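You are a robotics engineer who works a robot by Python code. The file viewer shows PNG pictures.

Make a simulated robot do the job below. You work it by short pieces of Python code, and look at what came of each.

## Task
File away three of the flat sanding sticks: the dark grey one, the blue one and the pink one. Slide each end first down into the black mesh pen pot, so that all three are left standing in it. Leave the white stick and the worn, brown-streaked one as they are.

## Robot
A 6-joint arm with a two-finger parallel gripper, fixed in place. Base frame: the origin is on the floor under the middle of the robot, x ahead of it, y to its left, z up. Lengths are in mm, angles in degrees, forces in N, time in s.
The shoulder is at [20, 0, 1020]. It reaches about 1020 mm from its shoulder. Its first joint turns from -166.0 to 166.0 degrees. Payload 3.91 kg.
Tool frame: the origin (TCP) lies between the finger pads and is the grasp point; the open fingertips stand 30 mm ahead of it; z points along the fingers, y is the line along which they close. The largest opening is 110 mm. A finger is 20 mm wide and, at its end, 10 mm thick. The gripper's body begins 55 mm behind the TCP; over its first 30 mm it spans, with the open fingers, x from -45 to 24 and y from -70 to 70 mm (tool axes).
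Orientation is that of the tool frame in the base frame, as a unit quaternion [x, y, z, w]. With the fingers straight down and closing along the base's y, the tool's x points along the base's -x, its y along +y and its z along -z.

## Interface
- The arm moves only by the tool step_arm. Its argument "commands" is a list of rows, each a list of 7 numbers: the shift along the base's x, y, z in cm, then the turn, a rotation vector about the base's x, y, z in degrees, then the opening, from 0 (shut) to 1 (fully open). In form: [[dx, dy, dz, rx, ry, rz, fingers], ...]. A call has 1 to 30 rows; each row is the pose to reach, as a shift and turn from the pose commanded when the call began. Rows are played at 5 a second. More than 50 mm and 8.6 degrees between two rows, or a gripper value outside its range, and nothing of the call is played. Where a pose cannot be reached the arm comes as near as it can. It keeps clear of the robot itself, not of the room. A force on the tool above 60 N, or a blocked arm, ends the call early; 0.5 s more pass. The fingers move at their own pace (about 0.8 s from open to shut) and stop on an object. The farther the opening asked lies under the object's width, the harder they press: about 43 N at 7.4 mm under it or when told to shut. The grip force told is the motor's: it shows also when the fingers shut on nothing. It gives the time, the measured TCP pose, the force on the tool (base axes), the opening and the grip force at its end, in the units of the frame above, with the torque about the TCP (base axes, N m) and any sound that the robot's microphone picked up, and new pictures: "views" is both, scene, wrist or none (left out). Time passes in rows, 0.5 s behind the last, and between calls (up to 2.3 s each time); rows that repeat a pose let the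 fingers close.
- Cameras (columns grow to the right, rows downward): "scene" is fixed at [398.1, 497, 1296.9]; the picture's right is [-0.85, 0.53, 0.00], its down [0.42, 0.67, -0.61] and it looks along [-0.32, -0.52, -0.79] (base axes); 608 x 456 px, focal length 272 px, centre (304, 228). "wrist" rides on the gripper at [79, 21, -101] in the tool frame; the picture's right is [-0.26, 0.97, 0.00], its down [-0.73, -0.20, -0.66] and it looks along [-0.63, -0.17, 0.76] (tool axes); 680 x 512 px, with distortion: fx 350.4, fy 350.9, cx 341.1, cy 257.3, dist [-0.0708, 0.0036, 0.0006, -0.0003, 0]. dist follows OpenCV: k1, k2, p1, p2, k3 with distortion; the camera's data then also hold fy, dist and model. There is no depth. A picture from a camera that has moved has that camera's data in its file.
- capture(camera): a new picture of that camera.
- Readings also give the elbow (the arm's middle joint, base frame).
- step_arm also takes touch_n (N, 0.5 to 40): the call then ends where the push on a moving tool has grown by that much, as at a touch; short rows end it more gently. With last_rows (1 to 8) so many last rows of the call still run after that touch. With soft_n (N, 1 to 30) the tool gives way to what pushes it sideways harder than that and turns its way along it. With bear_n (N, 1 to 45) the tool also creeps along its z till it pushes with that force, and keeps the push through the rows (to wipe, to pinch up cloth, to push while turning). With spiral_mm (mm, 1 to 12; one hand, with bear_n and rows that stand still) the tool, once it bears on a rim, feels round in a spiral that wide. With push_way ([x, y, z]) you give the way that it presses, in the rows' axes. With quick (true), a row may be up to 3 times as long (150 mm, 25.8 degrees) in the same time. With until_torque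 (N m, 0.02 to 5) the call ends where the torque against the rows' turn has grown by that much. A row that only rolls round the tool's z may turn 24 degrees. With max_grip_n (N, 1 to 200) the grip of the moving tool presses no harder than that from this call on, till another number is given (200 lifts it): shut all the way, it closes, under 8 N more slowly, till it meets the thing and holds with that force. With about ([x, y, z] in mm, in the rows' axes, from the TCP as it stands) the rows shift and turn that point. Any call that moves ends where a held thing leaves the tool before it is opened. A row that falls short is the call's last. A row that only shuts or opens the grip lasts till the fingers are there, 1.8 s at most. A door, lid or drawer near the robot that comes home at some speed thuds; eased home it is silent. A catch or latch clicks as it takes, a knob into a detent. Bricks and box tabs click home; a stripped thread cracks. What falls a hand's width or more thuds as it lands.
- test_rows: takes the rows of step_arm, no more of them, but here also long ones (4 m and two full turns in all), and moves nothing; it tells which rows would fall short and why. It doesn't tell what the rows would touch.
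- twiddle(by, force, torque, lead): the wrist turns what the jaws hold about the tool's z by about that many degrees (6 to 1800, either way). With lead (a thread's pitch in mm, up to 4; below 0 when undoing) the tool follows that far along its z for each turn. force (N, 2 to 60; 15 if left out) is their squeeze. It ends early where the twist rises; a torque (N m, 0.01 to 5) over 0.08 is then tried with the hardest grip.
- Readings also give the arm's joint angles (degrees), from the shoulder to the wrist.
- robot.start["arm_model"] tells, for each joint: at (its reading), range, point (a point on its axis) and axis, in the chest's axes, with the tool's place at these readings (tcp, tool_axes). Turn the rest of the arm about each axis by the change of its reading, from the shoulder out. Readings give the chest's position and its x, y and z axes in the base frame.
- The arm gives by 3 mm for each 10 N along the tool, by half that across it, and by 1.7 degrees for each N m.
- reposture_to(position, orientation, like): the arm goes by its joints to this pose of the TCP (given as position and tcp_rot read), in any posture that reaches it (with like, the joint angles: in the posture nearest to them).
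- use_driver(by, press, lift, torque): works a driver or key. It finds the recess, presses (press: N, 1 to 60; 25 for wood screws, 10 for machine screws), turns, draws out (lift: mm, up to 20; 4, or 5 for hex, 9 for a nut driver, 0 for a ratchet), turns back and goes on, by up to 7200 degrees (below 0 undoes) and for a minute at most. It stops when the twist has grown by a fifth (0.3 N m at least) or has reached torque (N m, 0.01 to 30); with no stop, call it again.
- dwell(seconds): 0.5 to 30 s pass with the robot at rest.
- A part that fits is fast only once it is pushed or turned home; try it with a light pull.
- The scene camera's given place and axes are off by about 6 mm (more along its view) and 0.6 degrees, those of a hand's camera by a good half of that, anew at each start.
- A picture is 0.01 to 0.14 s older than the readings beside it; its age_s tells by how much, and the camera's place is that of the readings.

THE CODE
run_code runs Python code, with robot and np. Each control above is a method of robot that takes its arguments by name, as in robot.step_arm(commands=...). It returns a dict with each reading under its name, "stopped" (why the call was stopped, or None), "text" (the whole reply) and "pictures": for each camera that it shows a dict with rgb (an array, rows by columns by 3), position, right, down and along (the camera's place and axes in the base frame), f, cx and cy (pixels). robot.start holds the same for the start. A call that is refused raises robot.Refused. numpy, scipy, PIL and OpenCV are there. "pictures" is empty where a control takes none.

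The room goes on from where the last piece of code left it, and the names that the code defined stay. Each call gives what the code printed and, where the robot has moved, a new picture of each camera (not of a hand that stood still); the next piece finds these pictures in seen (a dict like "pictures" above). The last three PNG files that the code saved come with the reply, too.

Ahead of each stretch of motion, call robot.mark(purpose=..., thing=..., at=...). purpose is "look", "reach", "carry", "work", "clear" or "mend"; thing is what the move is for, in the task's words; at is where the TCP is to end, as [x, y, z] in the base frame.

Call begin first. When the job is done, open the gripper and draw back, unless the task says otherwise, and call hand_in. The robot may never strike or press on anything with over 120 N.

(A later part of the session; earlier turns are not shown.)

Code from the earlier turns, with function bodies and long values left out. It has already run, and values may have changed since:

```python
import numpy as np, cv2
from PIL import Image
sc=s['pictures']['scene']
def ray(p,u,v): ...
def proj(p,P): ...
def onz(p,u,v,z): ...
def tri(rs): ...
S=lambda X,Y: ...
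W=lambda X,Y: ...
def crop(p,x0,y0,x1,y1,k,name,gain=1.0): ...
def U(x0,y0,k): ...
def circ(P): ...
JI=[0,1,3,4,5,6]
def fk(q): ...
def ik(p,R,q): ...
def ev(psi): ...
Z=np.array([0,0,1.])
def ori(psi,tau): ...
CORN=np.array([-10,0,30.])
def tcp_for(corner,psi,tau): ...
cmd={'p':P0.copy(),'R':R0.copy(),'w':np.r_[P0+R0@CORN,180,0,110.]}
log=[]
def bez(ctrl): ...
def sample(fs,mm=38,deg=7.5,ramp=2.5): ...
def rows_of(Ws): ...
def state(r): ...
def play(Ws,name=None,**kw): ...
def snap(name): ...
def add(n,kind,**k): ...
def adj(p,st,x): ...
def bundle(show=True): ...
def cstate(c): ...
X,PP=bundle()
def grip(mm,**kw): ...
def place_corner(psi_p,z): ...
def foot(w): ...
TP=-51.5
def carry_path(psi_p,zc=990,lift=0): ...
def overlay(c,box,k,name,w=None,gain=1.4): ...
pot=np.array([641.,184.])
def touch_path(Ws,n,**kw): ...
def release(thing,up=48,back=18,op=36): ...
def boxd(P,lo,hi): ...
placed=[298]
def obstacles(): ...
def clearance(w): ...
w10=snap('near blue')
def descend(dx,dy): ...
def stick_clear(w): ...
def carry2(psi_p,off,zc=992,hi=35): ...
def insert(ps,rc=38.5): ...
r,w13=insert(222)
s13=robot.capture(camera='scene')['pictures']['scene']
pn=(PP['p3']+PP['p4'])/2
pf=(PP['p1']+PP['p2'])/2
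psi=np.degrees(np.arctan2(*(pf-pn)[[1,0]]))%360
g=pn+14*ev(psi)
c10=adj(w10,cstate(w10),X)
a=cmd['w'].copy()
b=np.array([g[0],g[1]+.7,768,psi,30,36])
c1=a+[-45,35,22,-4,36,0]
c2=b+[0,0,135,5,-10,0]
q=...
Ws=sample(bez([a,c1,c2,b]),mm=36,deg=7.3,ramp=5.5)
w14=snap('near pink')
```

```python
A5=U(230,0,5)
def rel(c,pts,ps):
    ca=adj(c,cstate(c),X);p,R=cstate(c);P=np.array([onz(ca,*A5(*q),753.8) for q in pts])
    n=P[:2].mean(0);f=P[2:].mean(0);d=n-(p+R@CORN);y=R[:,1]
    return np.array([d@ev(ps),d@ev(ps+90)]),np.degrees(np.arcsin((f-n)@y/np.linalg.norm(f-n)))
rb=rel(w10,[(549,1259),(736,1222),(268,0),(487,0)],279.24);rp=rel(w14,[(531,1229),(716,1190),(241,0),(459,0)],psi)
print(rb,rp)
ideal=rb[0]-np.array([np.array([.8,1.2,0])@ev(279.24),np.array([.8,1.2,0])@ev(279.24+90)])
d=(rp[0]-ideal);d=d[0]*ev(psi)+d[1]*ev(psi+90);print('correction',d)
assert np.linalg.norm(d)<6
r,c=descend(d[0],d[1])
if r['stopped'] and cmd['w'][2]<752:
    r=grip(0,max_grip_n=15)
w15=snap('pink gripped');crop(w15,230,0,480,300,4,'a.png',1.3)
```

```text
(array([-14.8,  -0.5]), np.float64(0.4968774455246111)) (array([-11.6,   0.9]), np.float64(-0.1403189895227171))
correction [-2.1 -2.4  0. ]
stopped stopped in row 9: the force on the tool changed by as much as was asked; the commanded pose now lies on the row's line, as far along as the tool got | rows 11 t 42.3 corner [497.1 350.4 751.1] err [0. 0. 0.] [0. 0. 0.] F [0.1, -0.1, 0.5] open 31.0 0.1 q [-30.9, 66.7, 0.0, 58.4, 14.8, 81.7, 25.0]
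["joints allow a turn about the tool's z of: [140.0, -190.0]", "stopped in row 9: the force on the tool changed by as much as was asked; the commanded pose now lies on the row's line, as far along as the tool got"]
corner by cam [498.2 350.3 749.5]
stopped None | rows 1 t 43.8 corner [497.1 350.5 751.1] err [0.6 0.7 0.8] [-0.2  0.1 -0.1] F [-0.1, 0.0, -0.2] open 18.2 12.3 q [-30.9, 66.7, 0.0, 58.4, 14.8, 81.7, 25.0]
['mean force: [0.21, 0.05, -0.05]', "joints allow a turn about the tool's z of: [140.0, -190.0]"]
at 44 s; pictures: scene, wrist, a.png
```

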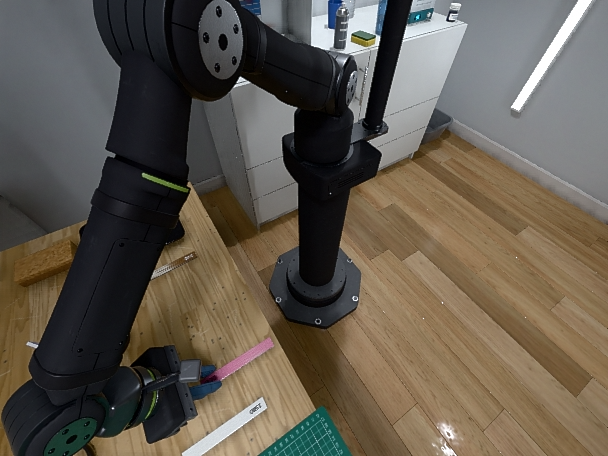

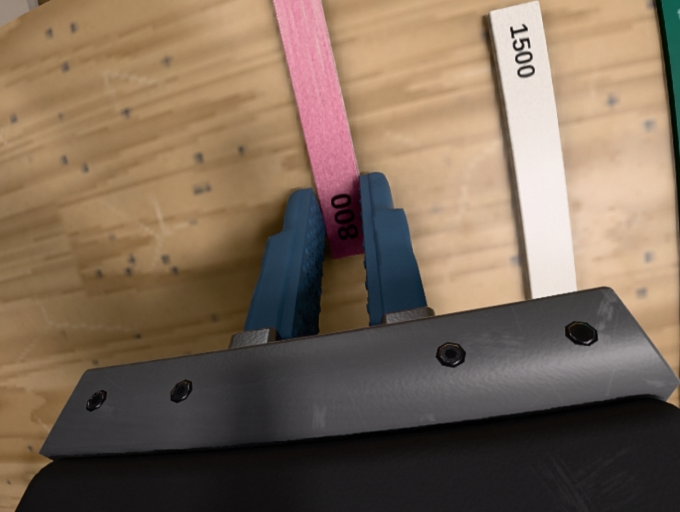

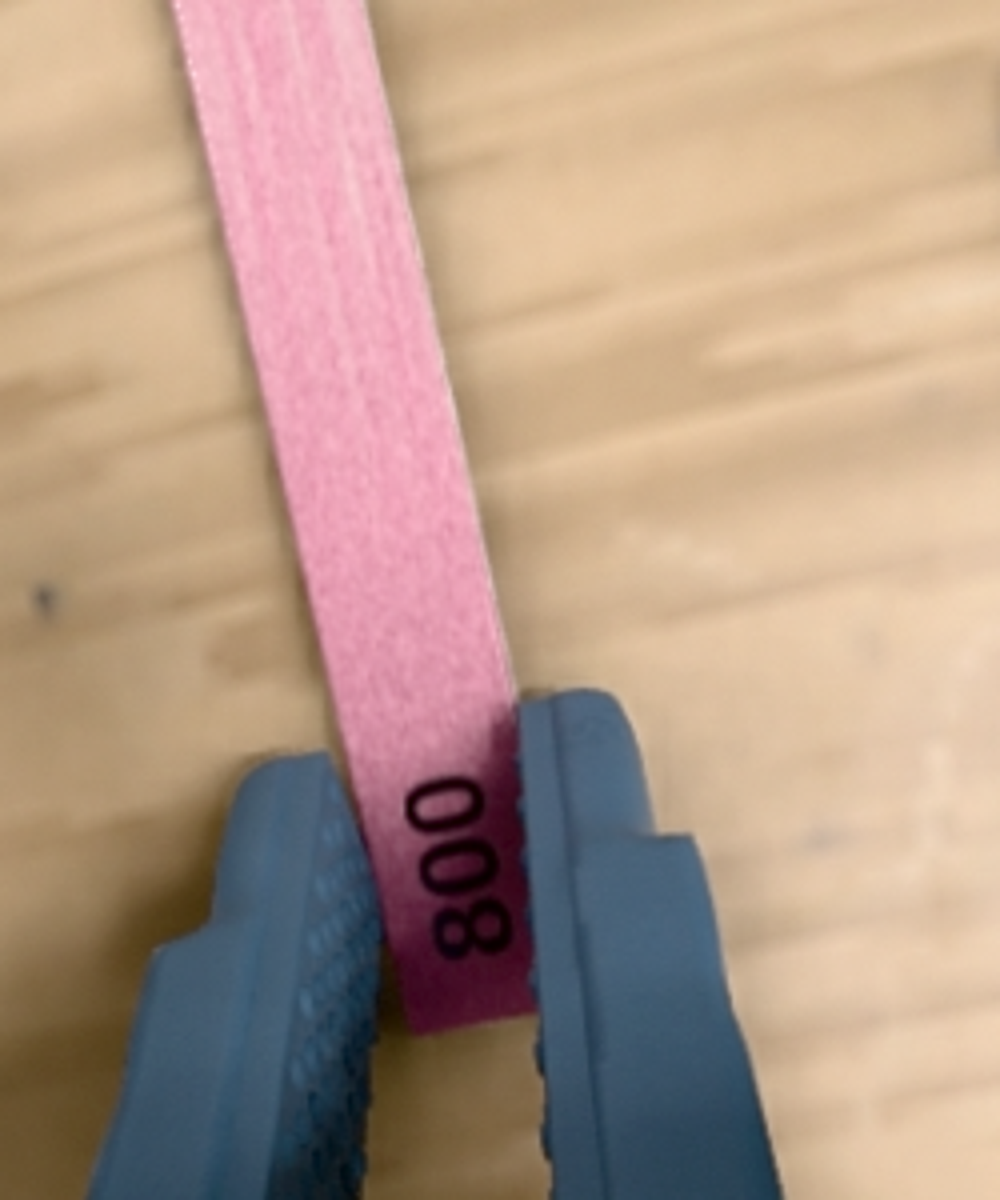

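```python
Ws=carry2(146,[-10,-95],hi=42)
print(robot.test_rows(commands=rows_of(Ws))['text'])
for op in(18,27): print(op,clearance(np.r_[pot-38.5*ev(146)[:2],877,146,TP,op]))
w=np.r_[pot-38.5*ev(146)[:2],877,146,TP,27];print((obstacles()[-18:]-tcp_for(w[:3],146,TP))@ori(146,TP))
```

```text
[496.7 349.5 760.4 180.2  29.5] foot [371.7 349.2 759.3] clear 165 [134.   53.6 175.6] [14.8 81.4 25.2]
[497.7 347.2 780.4 179.6  28.2] foot [372.7 348.1 776.5] clear 161 [132.   55.  180.4] [14.4 81.2 25.9]
[500.9 340.1 809.7 178.5  25.5] foot [376.4 343.4 800. ] clear 153 [123.6  56.8 188. ] [13.4 80.1 27.1]
[507.2 327.  842.3 176.7  21.4] foot [383.8 334.1 823.6] clear 139 [116.5  57.4 197.7] [11.7 77.9 28.7]
[515.9 310.  873.  174.6  16.3] foot [395.  321.4 843.5] clear 119 [112.1  69.  207.8] [ 9.4 75.  30.7]
[527.  289.8 901.9 172.1  10.4] foot [410.4 306.  859.9] clear 98 [101.7  95.7 217.3] [ 6.4 71.3 33.3]
[539.5 268.8 926.8 169.4   4. ] foot [429.1 289.5 872. ] clear 85 [ 89.5 122.  224.3] [ 2.6 67.3 36.5]
[552.6 248.9 947.3 166.7  -2.4] foot [449.8 273.2 880.4] clear 83 [ 85.7 144.3 227.7] [-1.7 63.3 40.3]
[566.1 230.4 964.  164.   -8.7] foot [472.3 257.2 885.8] clear 86 [ 86.2 162.6 227.1] [-6.8 59.3 44.9]
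[580.  213.4 977.4 161.4 -15.1] foot [496.4 241.7 888.8] clear 81 [ 89.7 174.4 222.3] [-12.8  55.4  50.6]
[594.4 198.4 987.7 158.7 -21.5] foot [521.8 226.8 889.9] clear 69 [ 92.2 177.  213.3] [-19.8  52.   57.4]
[609.1 185.7 994.9 156.  -27.8] foot [548.4 212.8 889.1] clear 51 [ 93.1 170.9 199.9] [-28.1  49.3  65.7]
[624.4 175.5 999.  153.3 -34.2] foot [575.8 200.  886.4] clear 31 [ 95.7 159.6 182.2] [-37.5  47.6  75.2]
[640.1 168.5 999.7 150.6 -40.6] foot [603.9 188.9 881.8] clear 20 [ 98.2 145.4 160.5] [-47.6  47.4  85.6]
[654.  165.4 997.4 148.3 -46. ] foot [628.3 181.2 876.1] clear 28 [ 93.4 130.8 139.1] [-56.1  48.5  94.6]
[663.5 165.1 994.1 146.8 -49.7] foot [644.8 177.4 871.2] clear 32 [ 87.6 119.8 123.8] [-61.5  49.9 100.3]
[668.4 165.5 992.  146.  -51.5] foot [653.  175.9 868.4] clear 26 [ 84.5 113.9 116. ] [-64.   50.9 103. ]
every row is in reach
18 [10.5 12.4 60.9]
27 [ 6.3 12.4 60.9]
[[ 50.    9.3 -18.2]
 [ 47.4  17.2 -14.9]
 [ 44.8  25.1 -11.6]
 [ 39.7  10.5 -29.3]
 [ 37.1  18.4 -26. ]
 [ 34.4  26.3 -22.7]
 [ 27.3  11.9 -42.6]
 [ 24.7  19.8 -39.3]
 [ 22.   27.8 -36. ]
 [ 27.2  37.7  10.6]
 [ 21.8  35.6  17.4]
 [ 16.3  33.4  24.2]
 [ 15.1  40.2   1.7]
 [  9.6  38.    8.5]
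 [  4.2  35.8  15.4]
 [  0.5  43.2  -8.9]
 [ -4.9  41.   -2.1]
 [-10.4  38.8   4.7]]
at 44 s; pictures: scene, wrist
```

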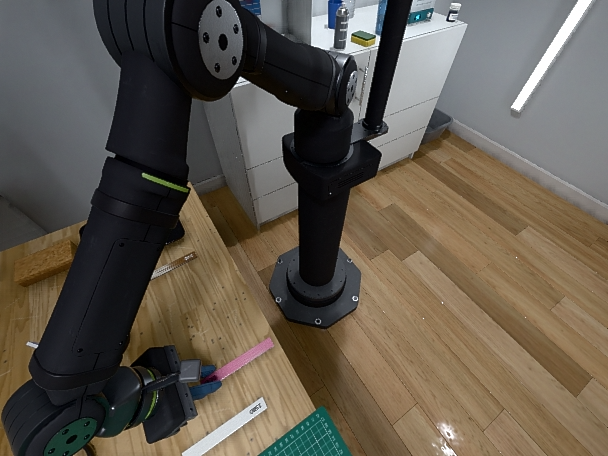

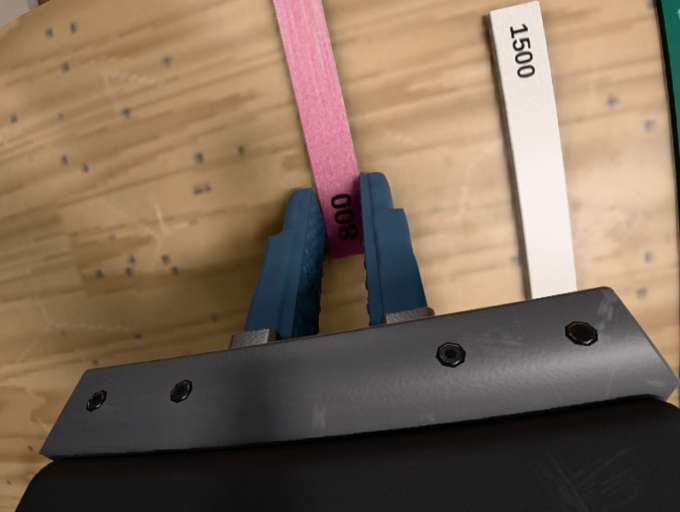

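```python
robot.mark(purpose='carry',thing='pink sanding stick',at=tcp_for(place_corner(146,877),146,TP).round(0).tolist())
r=play(Ws)
w16=snap('pink over pot');s16=robot.capture(camera='scene')['pictures']['scene']
overlay(adj(s16,None,X),(0,250,160,390),8,'a.png',cmd['w'])
```

```text
stopped None | rows 17 t 47.7 corner [669.  164.7 992.6] err [ 0.7 -0.9  0.7] [ 0.1  0.1 -0.1] F [-0.2, -0.1, -0.5] open 18.2 13.0 q [-28.9, 38.4, 0.0, 83.4, -63.9, 50.8, 102.9]
["joints allow a turn about the tool's z of: [70.0, -270.0]"]
at 48 s; pictures: scene, wrist, a.png
```

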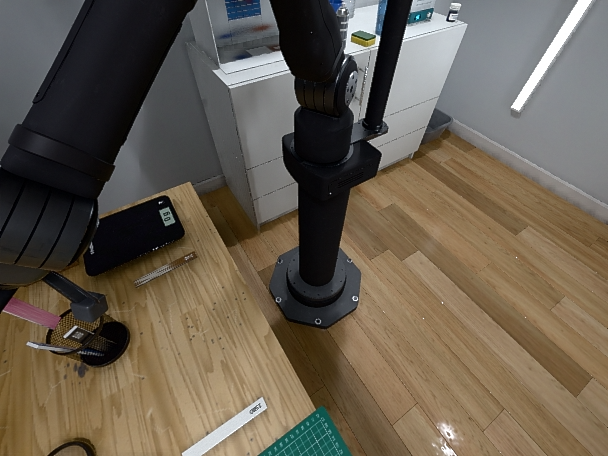

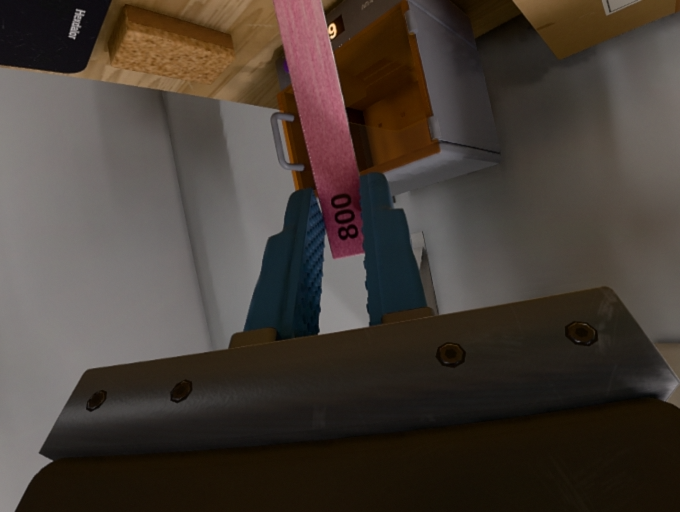

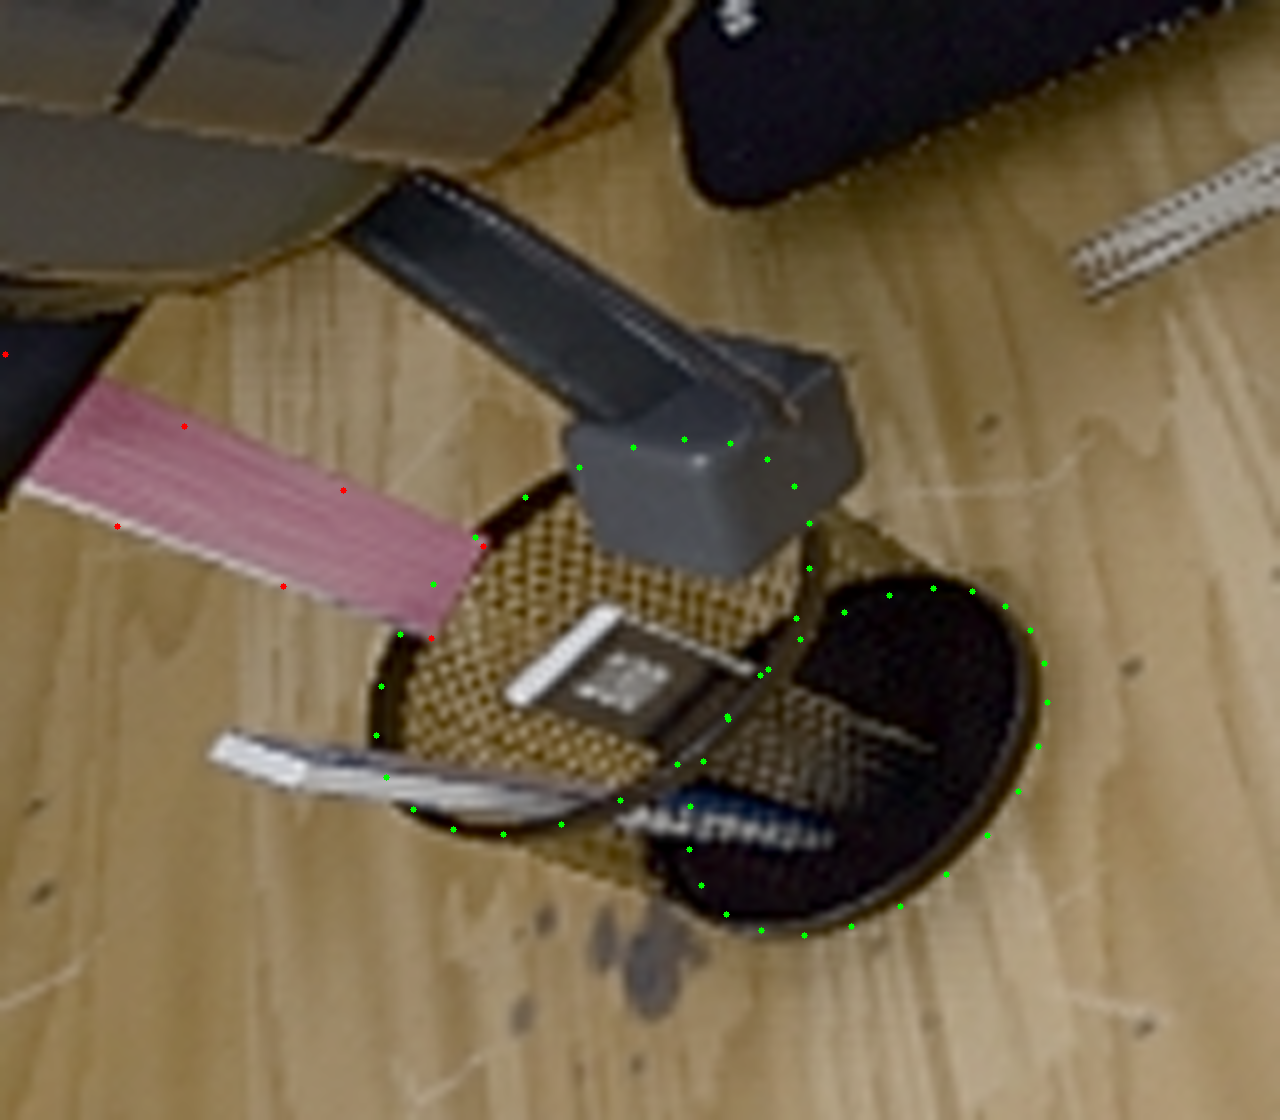

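```python
r,w17=insert(146)
overlay(adj(w17,cstate(w17),X),(130,0,600,340),3,'b.png',cmd['w'],1.8)
```

```text
stopped None | rows 8 t 49.5 corner [674.4 162.9 882.3] err [ 1.5  0.4 -0.6] [0.1 0.  0.1] F [-0.6, 0.4, -0.6] open 18.2 12.6 q [-28.4, 48.7, 0.0, 85.0, -74.0, 46.2, 117.5]
["joints allow a turn about the tool's z of: [50.0, -290.0]"]
stopped stopped in row 6: the force on the tool changed by as much as was asked; the commanded pose now lies on the row's line, as far along as the tool got | rows 8 t 51.1 corner [672.2 161.1 878.1] err [0. 0. 0.] [0. 0. 0.] F [0.6, -0.5, 0.5] open 18.2 12.5 q [-28.4, 49.2, 0.0, 85.1, -74.6, 46.0, 118.3]
["joints allow a turn about the tool's z of: [50.0, -290.0]", "stopped in row 6: the force on the tool changed by as much as was asked; the commanded pose now lies on the row's line, as far along as the tool got"]
corner by cam [674.5 161.5 876.7]
at 51 s; pictures: scene, wrist, b.png
```

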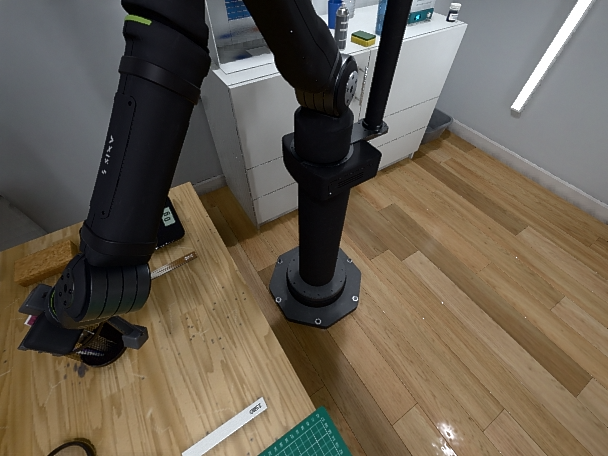

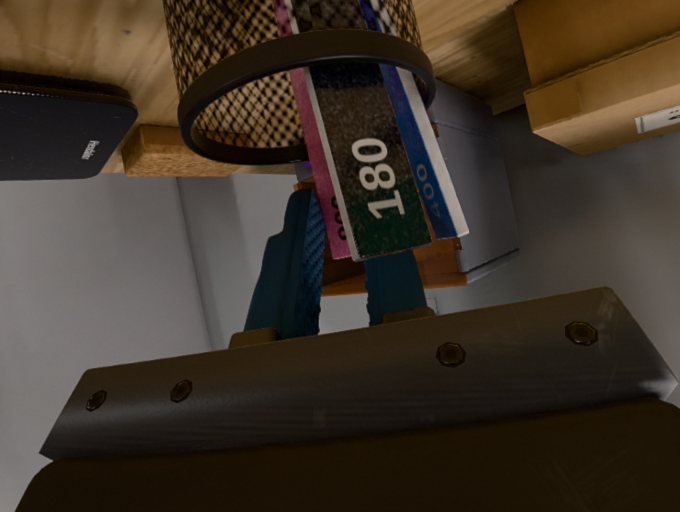

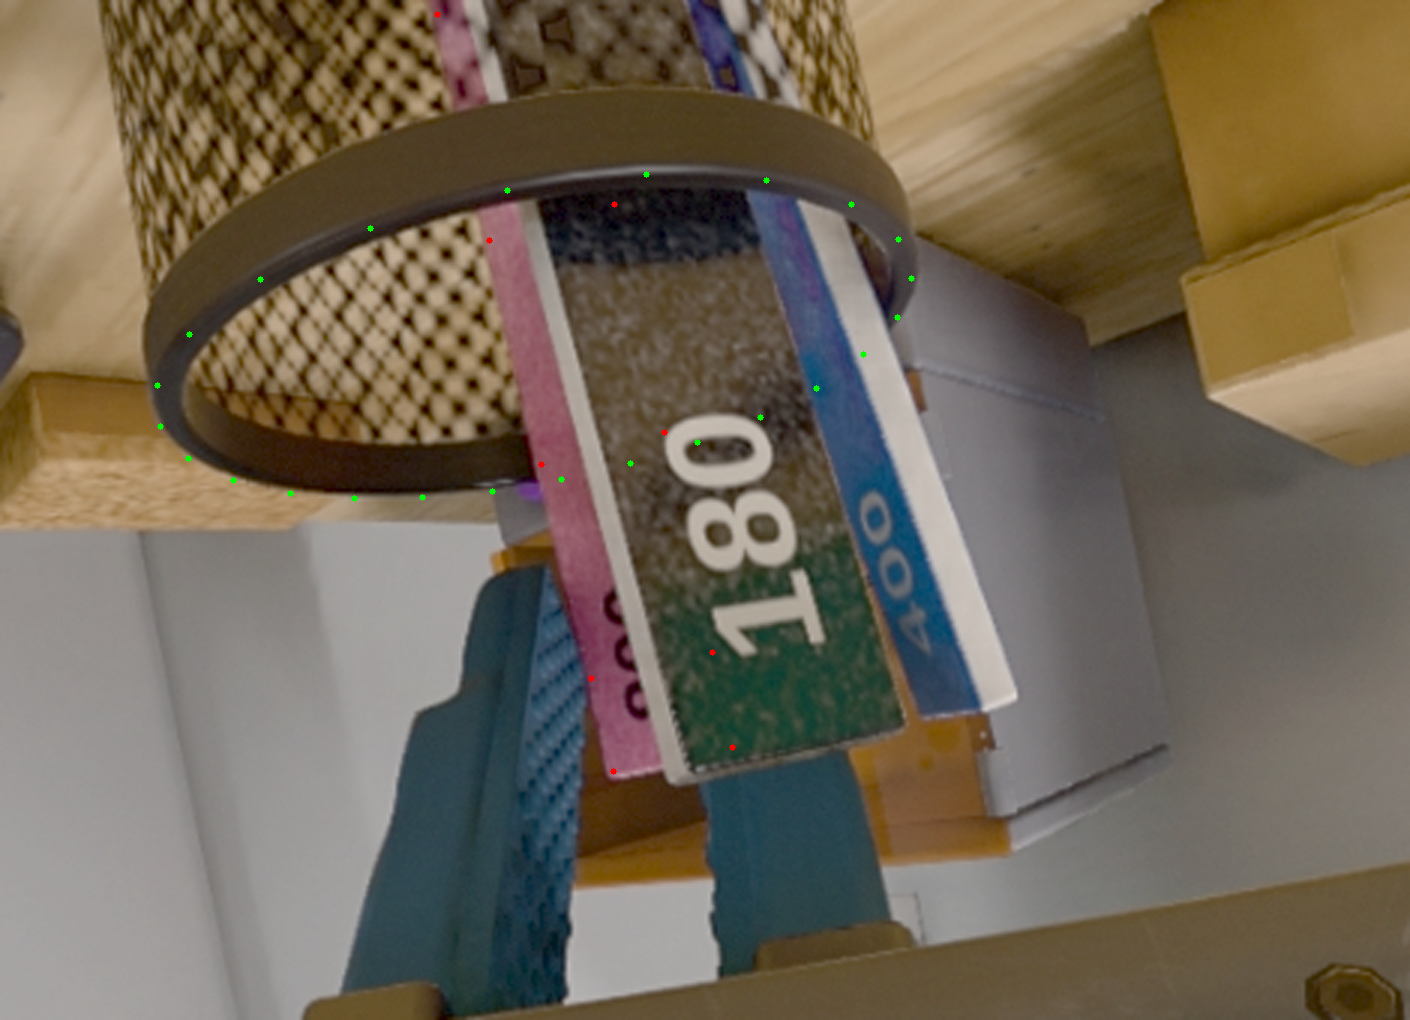

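```python
a=cmd['w'].copy();a[5]=27;e=ev(146)
c1=a.copy();c1[:3]+=22*e+45*Z
c2=a.copy();c2[:3]+=28*e+85*Z
b=np.array([595,170,995,146,TP,27.])
Ws=sample(bez([a,c1,c2,b]),mm=26,ramp=2.5)
Ws[:,5]=np.interp(Ws[:,2],[940,990],[27,110])
for w in Ws: print(w,clearance(w))
assert min(clearance(w).min() for w in Ws)>4
robot.mark(purpose='clear',thing='pink sanding stick',at=tcp_for(b[:3],b[3],b[4]).round(0).tolist())
r=play(np.vstack([a,Ws]))
sf=robot.capture(camera='scene')['pictures']['scene'];crop(sf,0,270,150,390,9,'a.png',1.5)
Image.fromarray(np.hstack([sc['rgb'][170:456,0:360],sf['rgb'][170:456,0:360]])).resize((1800,715),Image.BICUBIC).save('b.png')
d=np.abs(cv2.GaussianBlur(sc['rgb'],(3,3),0).astype(int)-cv2.GaussianBlur(sf['rgb'],(3,3),0))[170:456,0:360]
Image.fromarray(np.clip(d*3,0,255).astype(np.uint8)).resize((1080,858)).save('c.png')
```

```text
[670.  164.4 884.8 146.  -51.5  27. ] [ 6.4 20.  64.3]
[664.6 167.9 899.7 146.  -51.5  27. ] [ 9.5 34.3 72.3]
[656.2 171.9 922.2 146.  -51.5  27. ] [19.1 56.2 86.9]
[645.9 174.1 944.1 146.  -51.5  33.8] [ 39.   79.3 104.5]
[632.2 174.3 964.2 146.  -51.5  67.1] [ 58.1 102.3 124.3]
[614.9 172.7 981.2 146.  -51.5  95.4] [ 72.7 124.  145.3]
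[601.8 171.  990.7 146.  -51.5 110. ] [ 82.1 137.5 159.6]
[595.  170.  995.  146.  -51.5 110. ] [ 86.4 144.  166.8]
stopped None | rows 9 t 53.8 corner [596.  169.5 995. ] err [ 1.  -0.5 -0. ] [ 0.  -0.1 -0.1] F [-0.4, -0.3, 0.1] open 109.5 0.0 q [-33.5, 31.6, 0.0, 94.4, -65.7, 52.6, 109.9]
["joints allow a turn about the tool's z of: [60.0, -280.0]"]
at 54 s; pictures: scene, wrist, a.png, b.png, c.png
```

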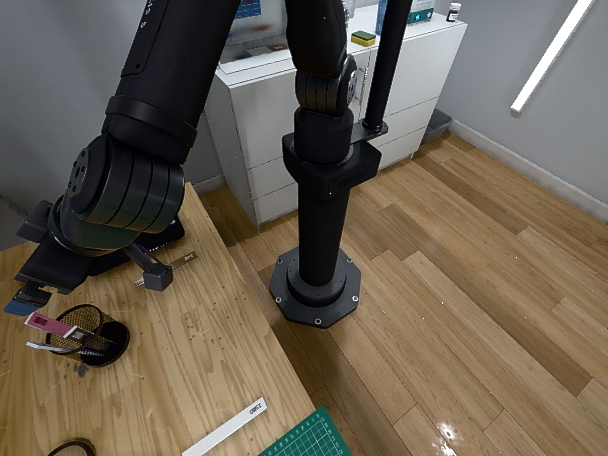

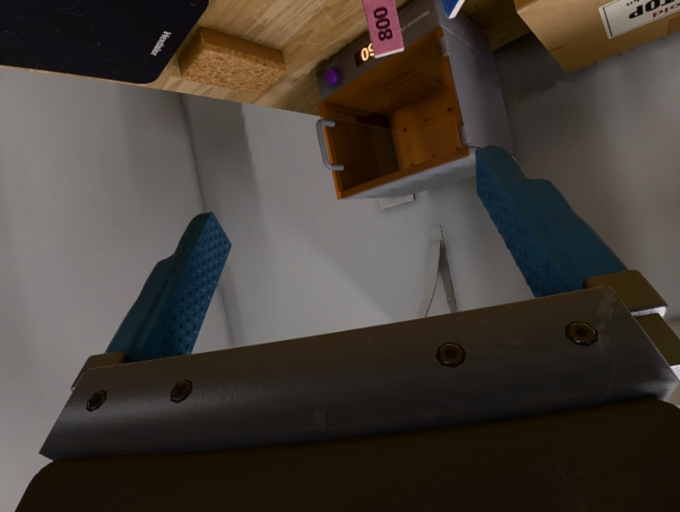

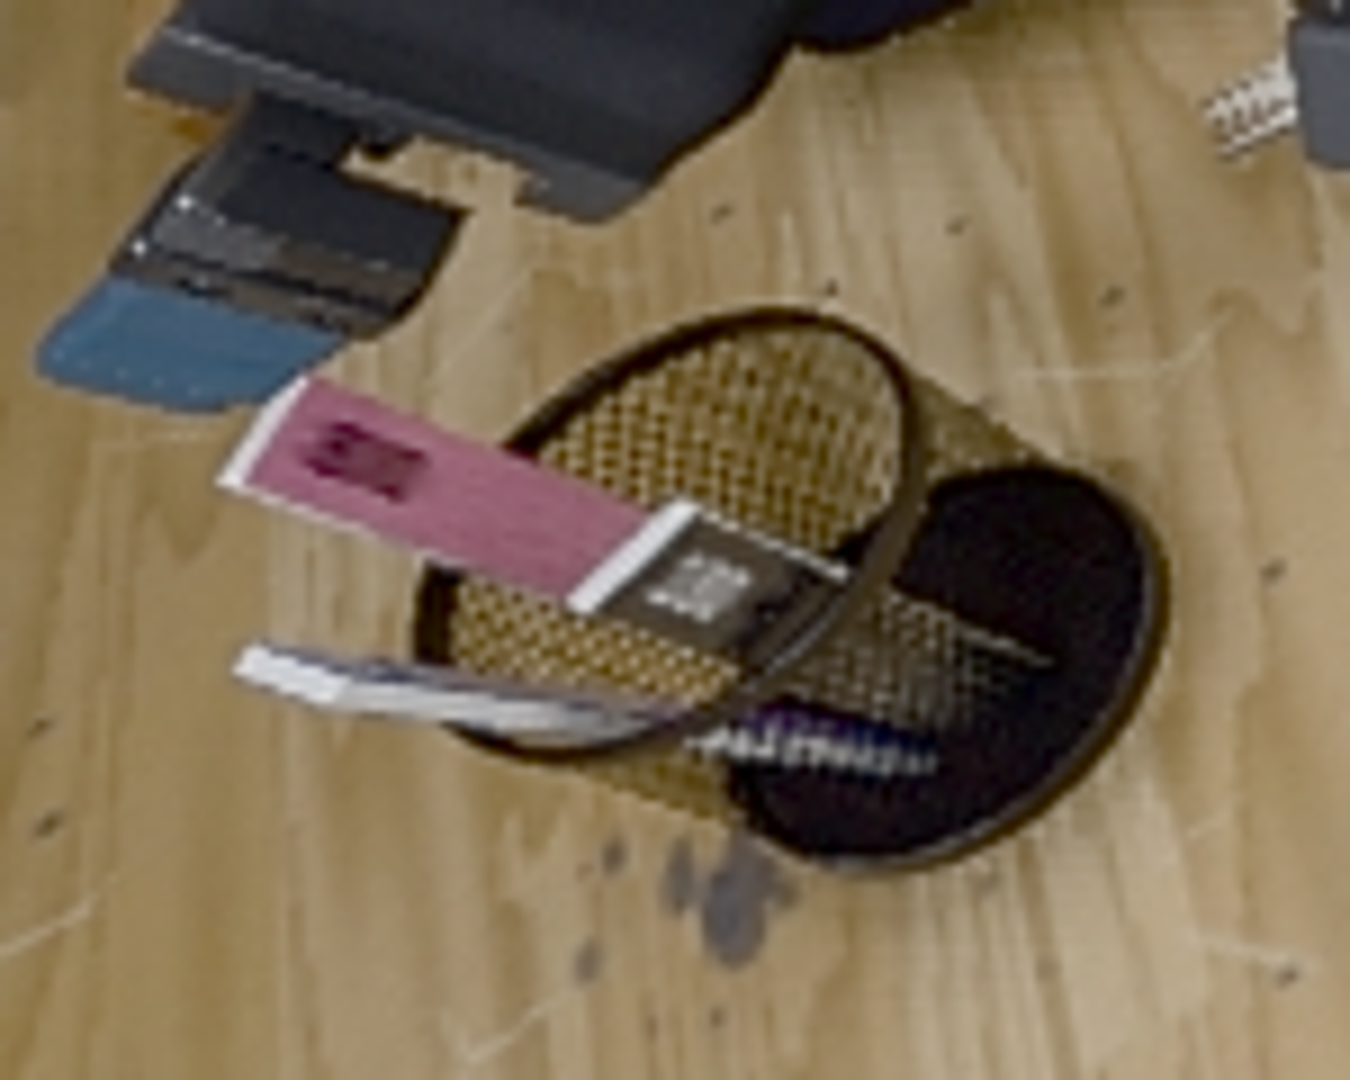

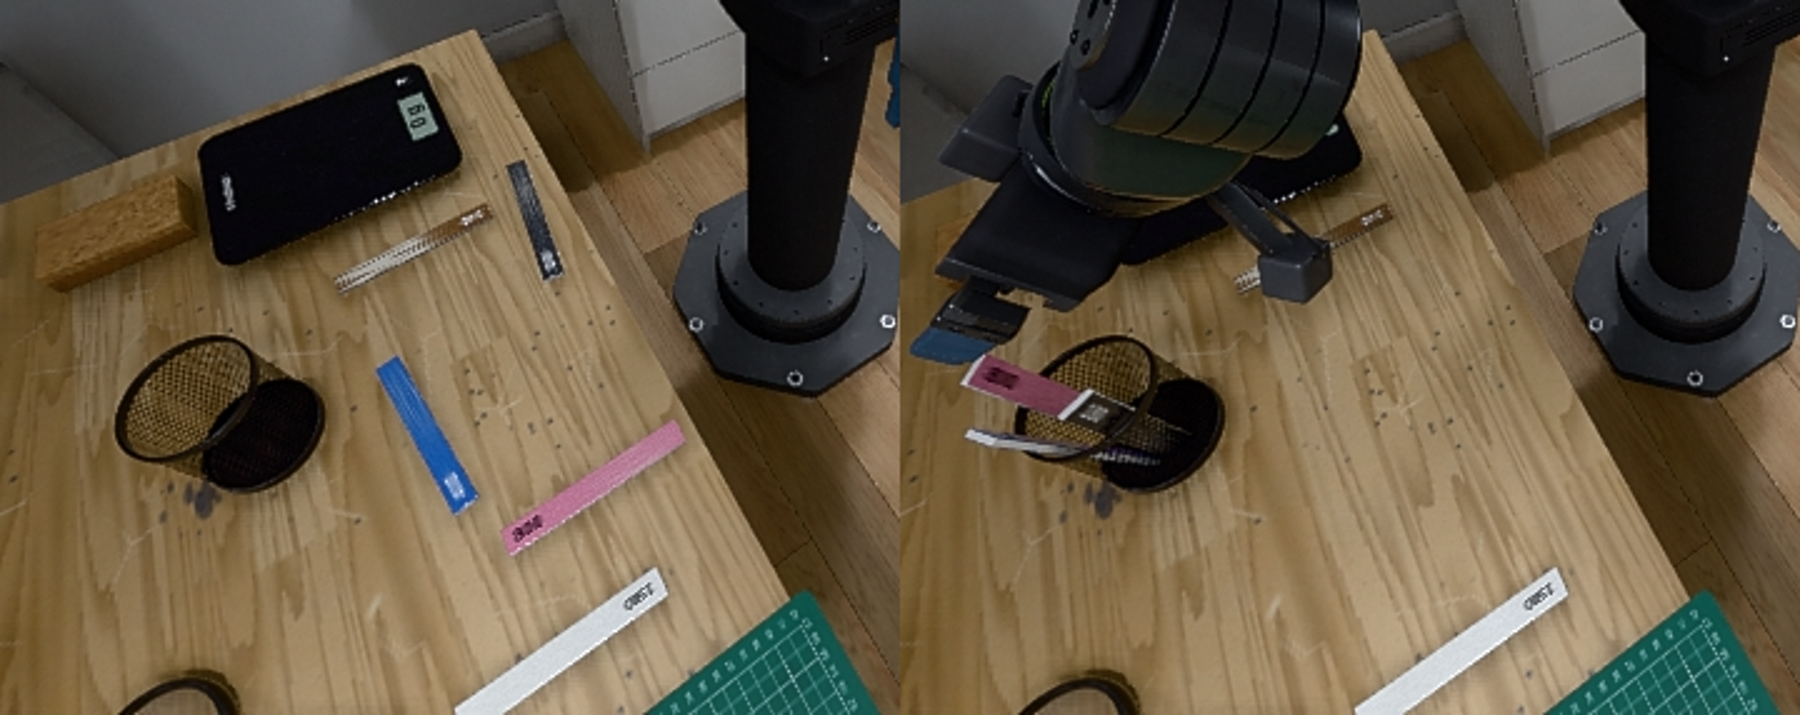

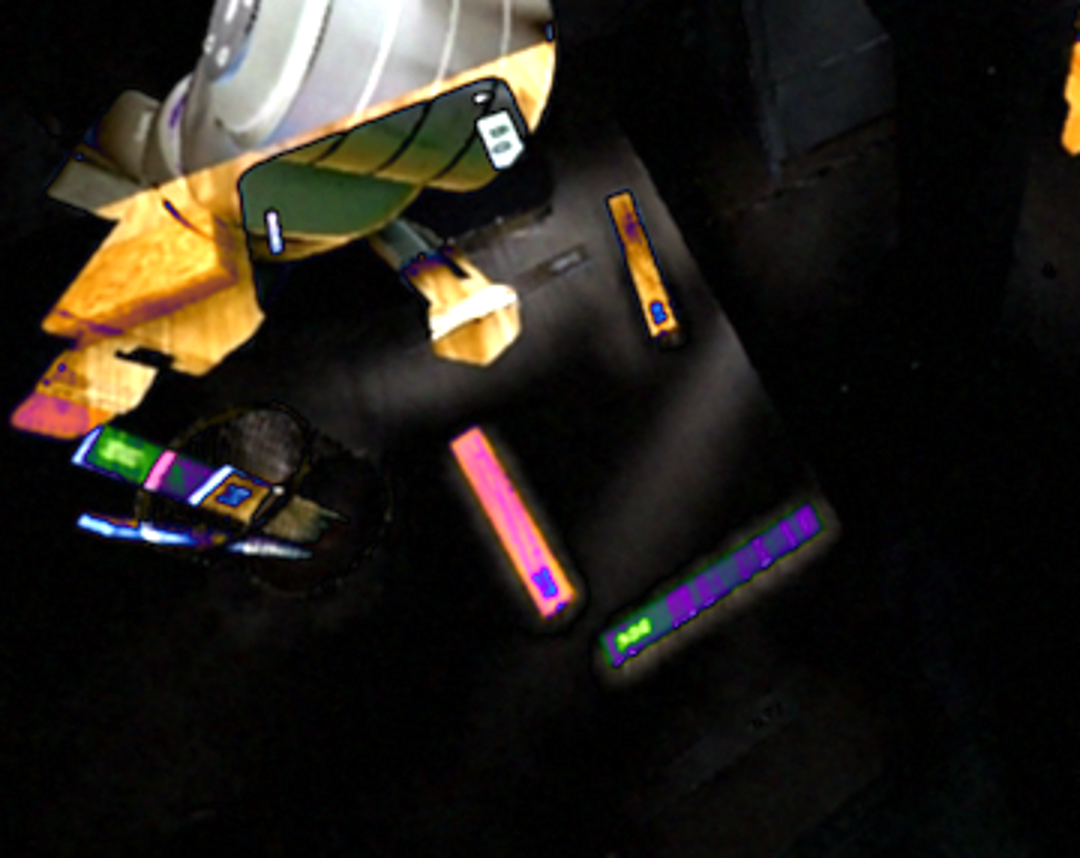

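Request:
hand_in()

```text
Handed in.
```

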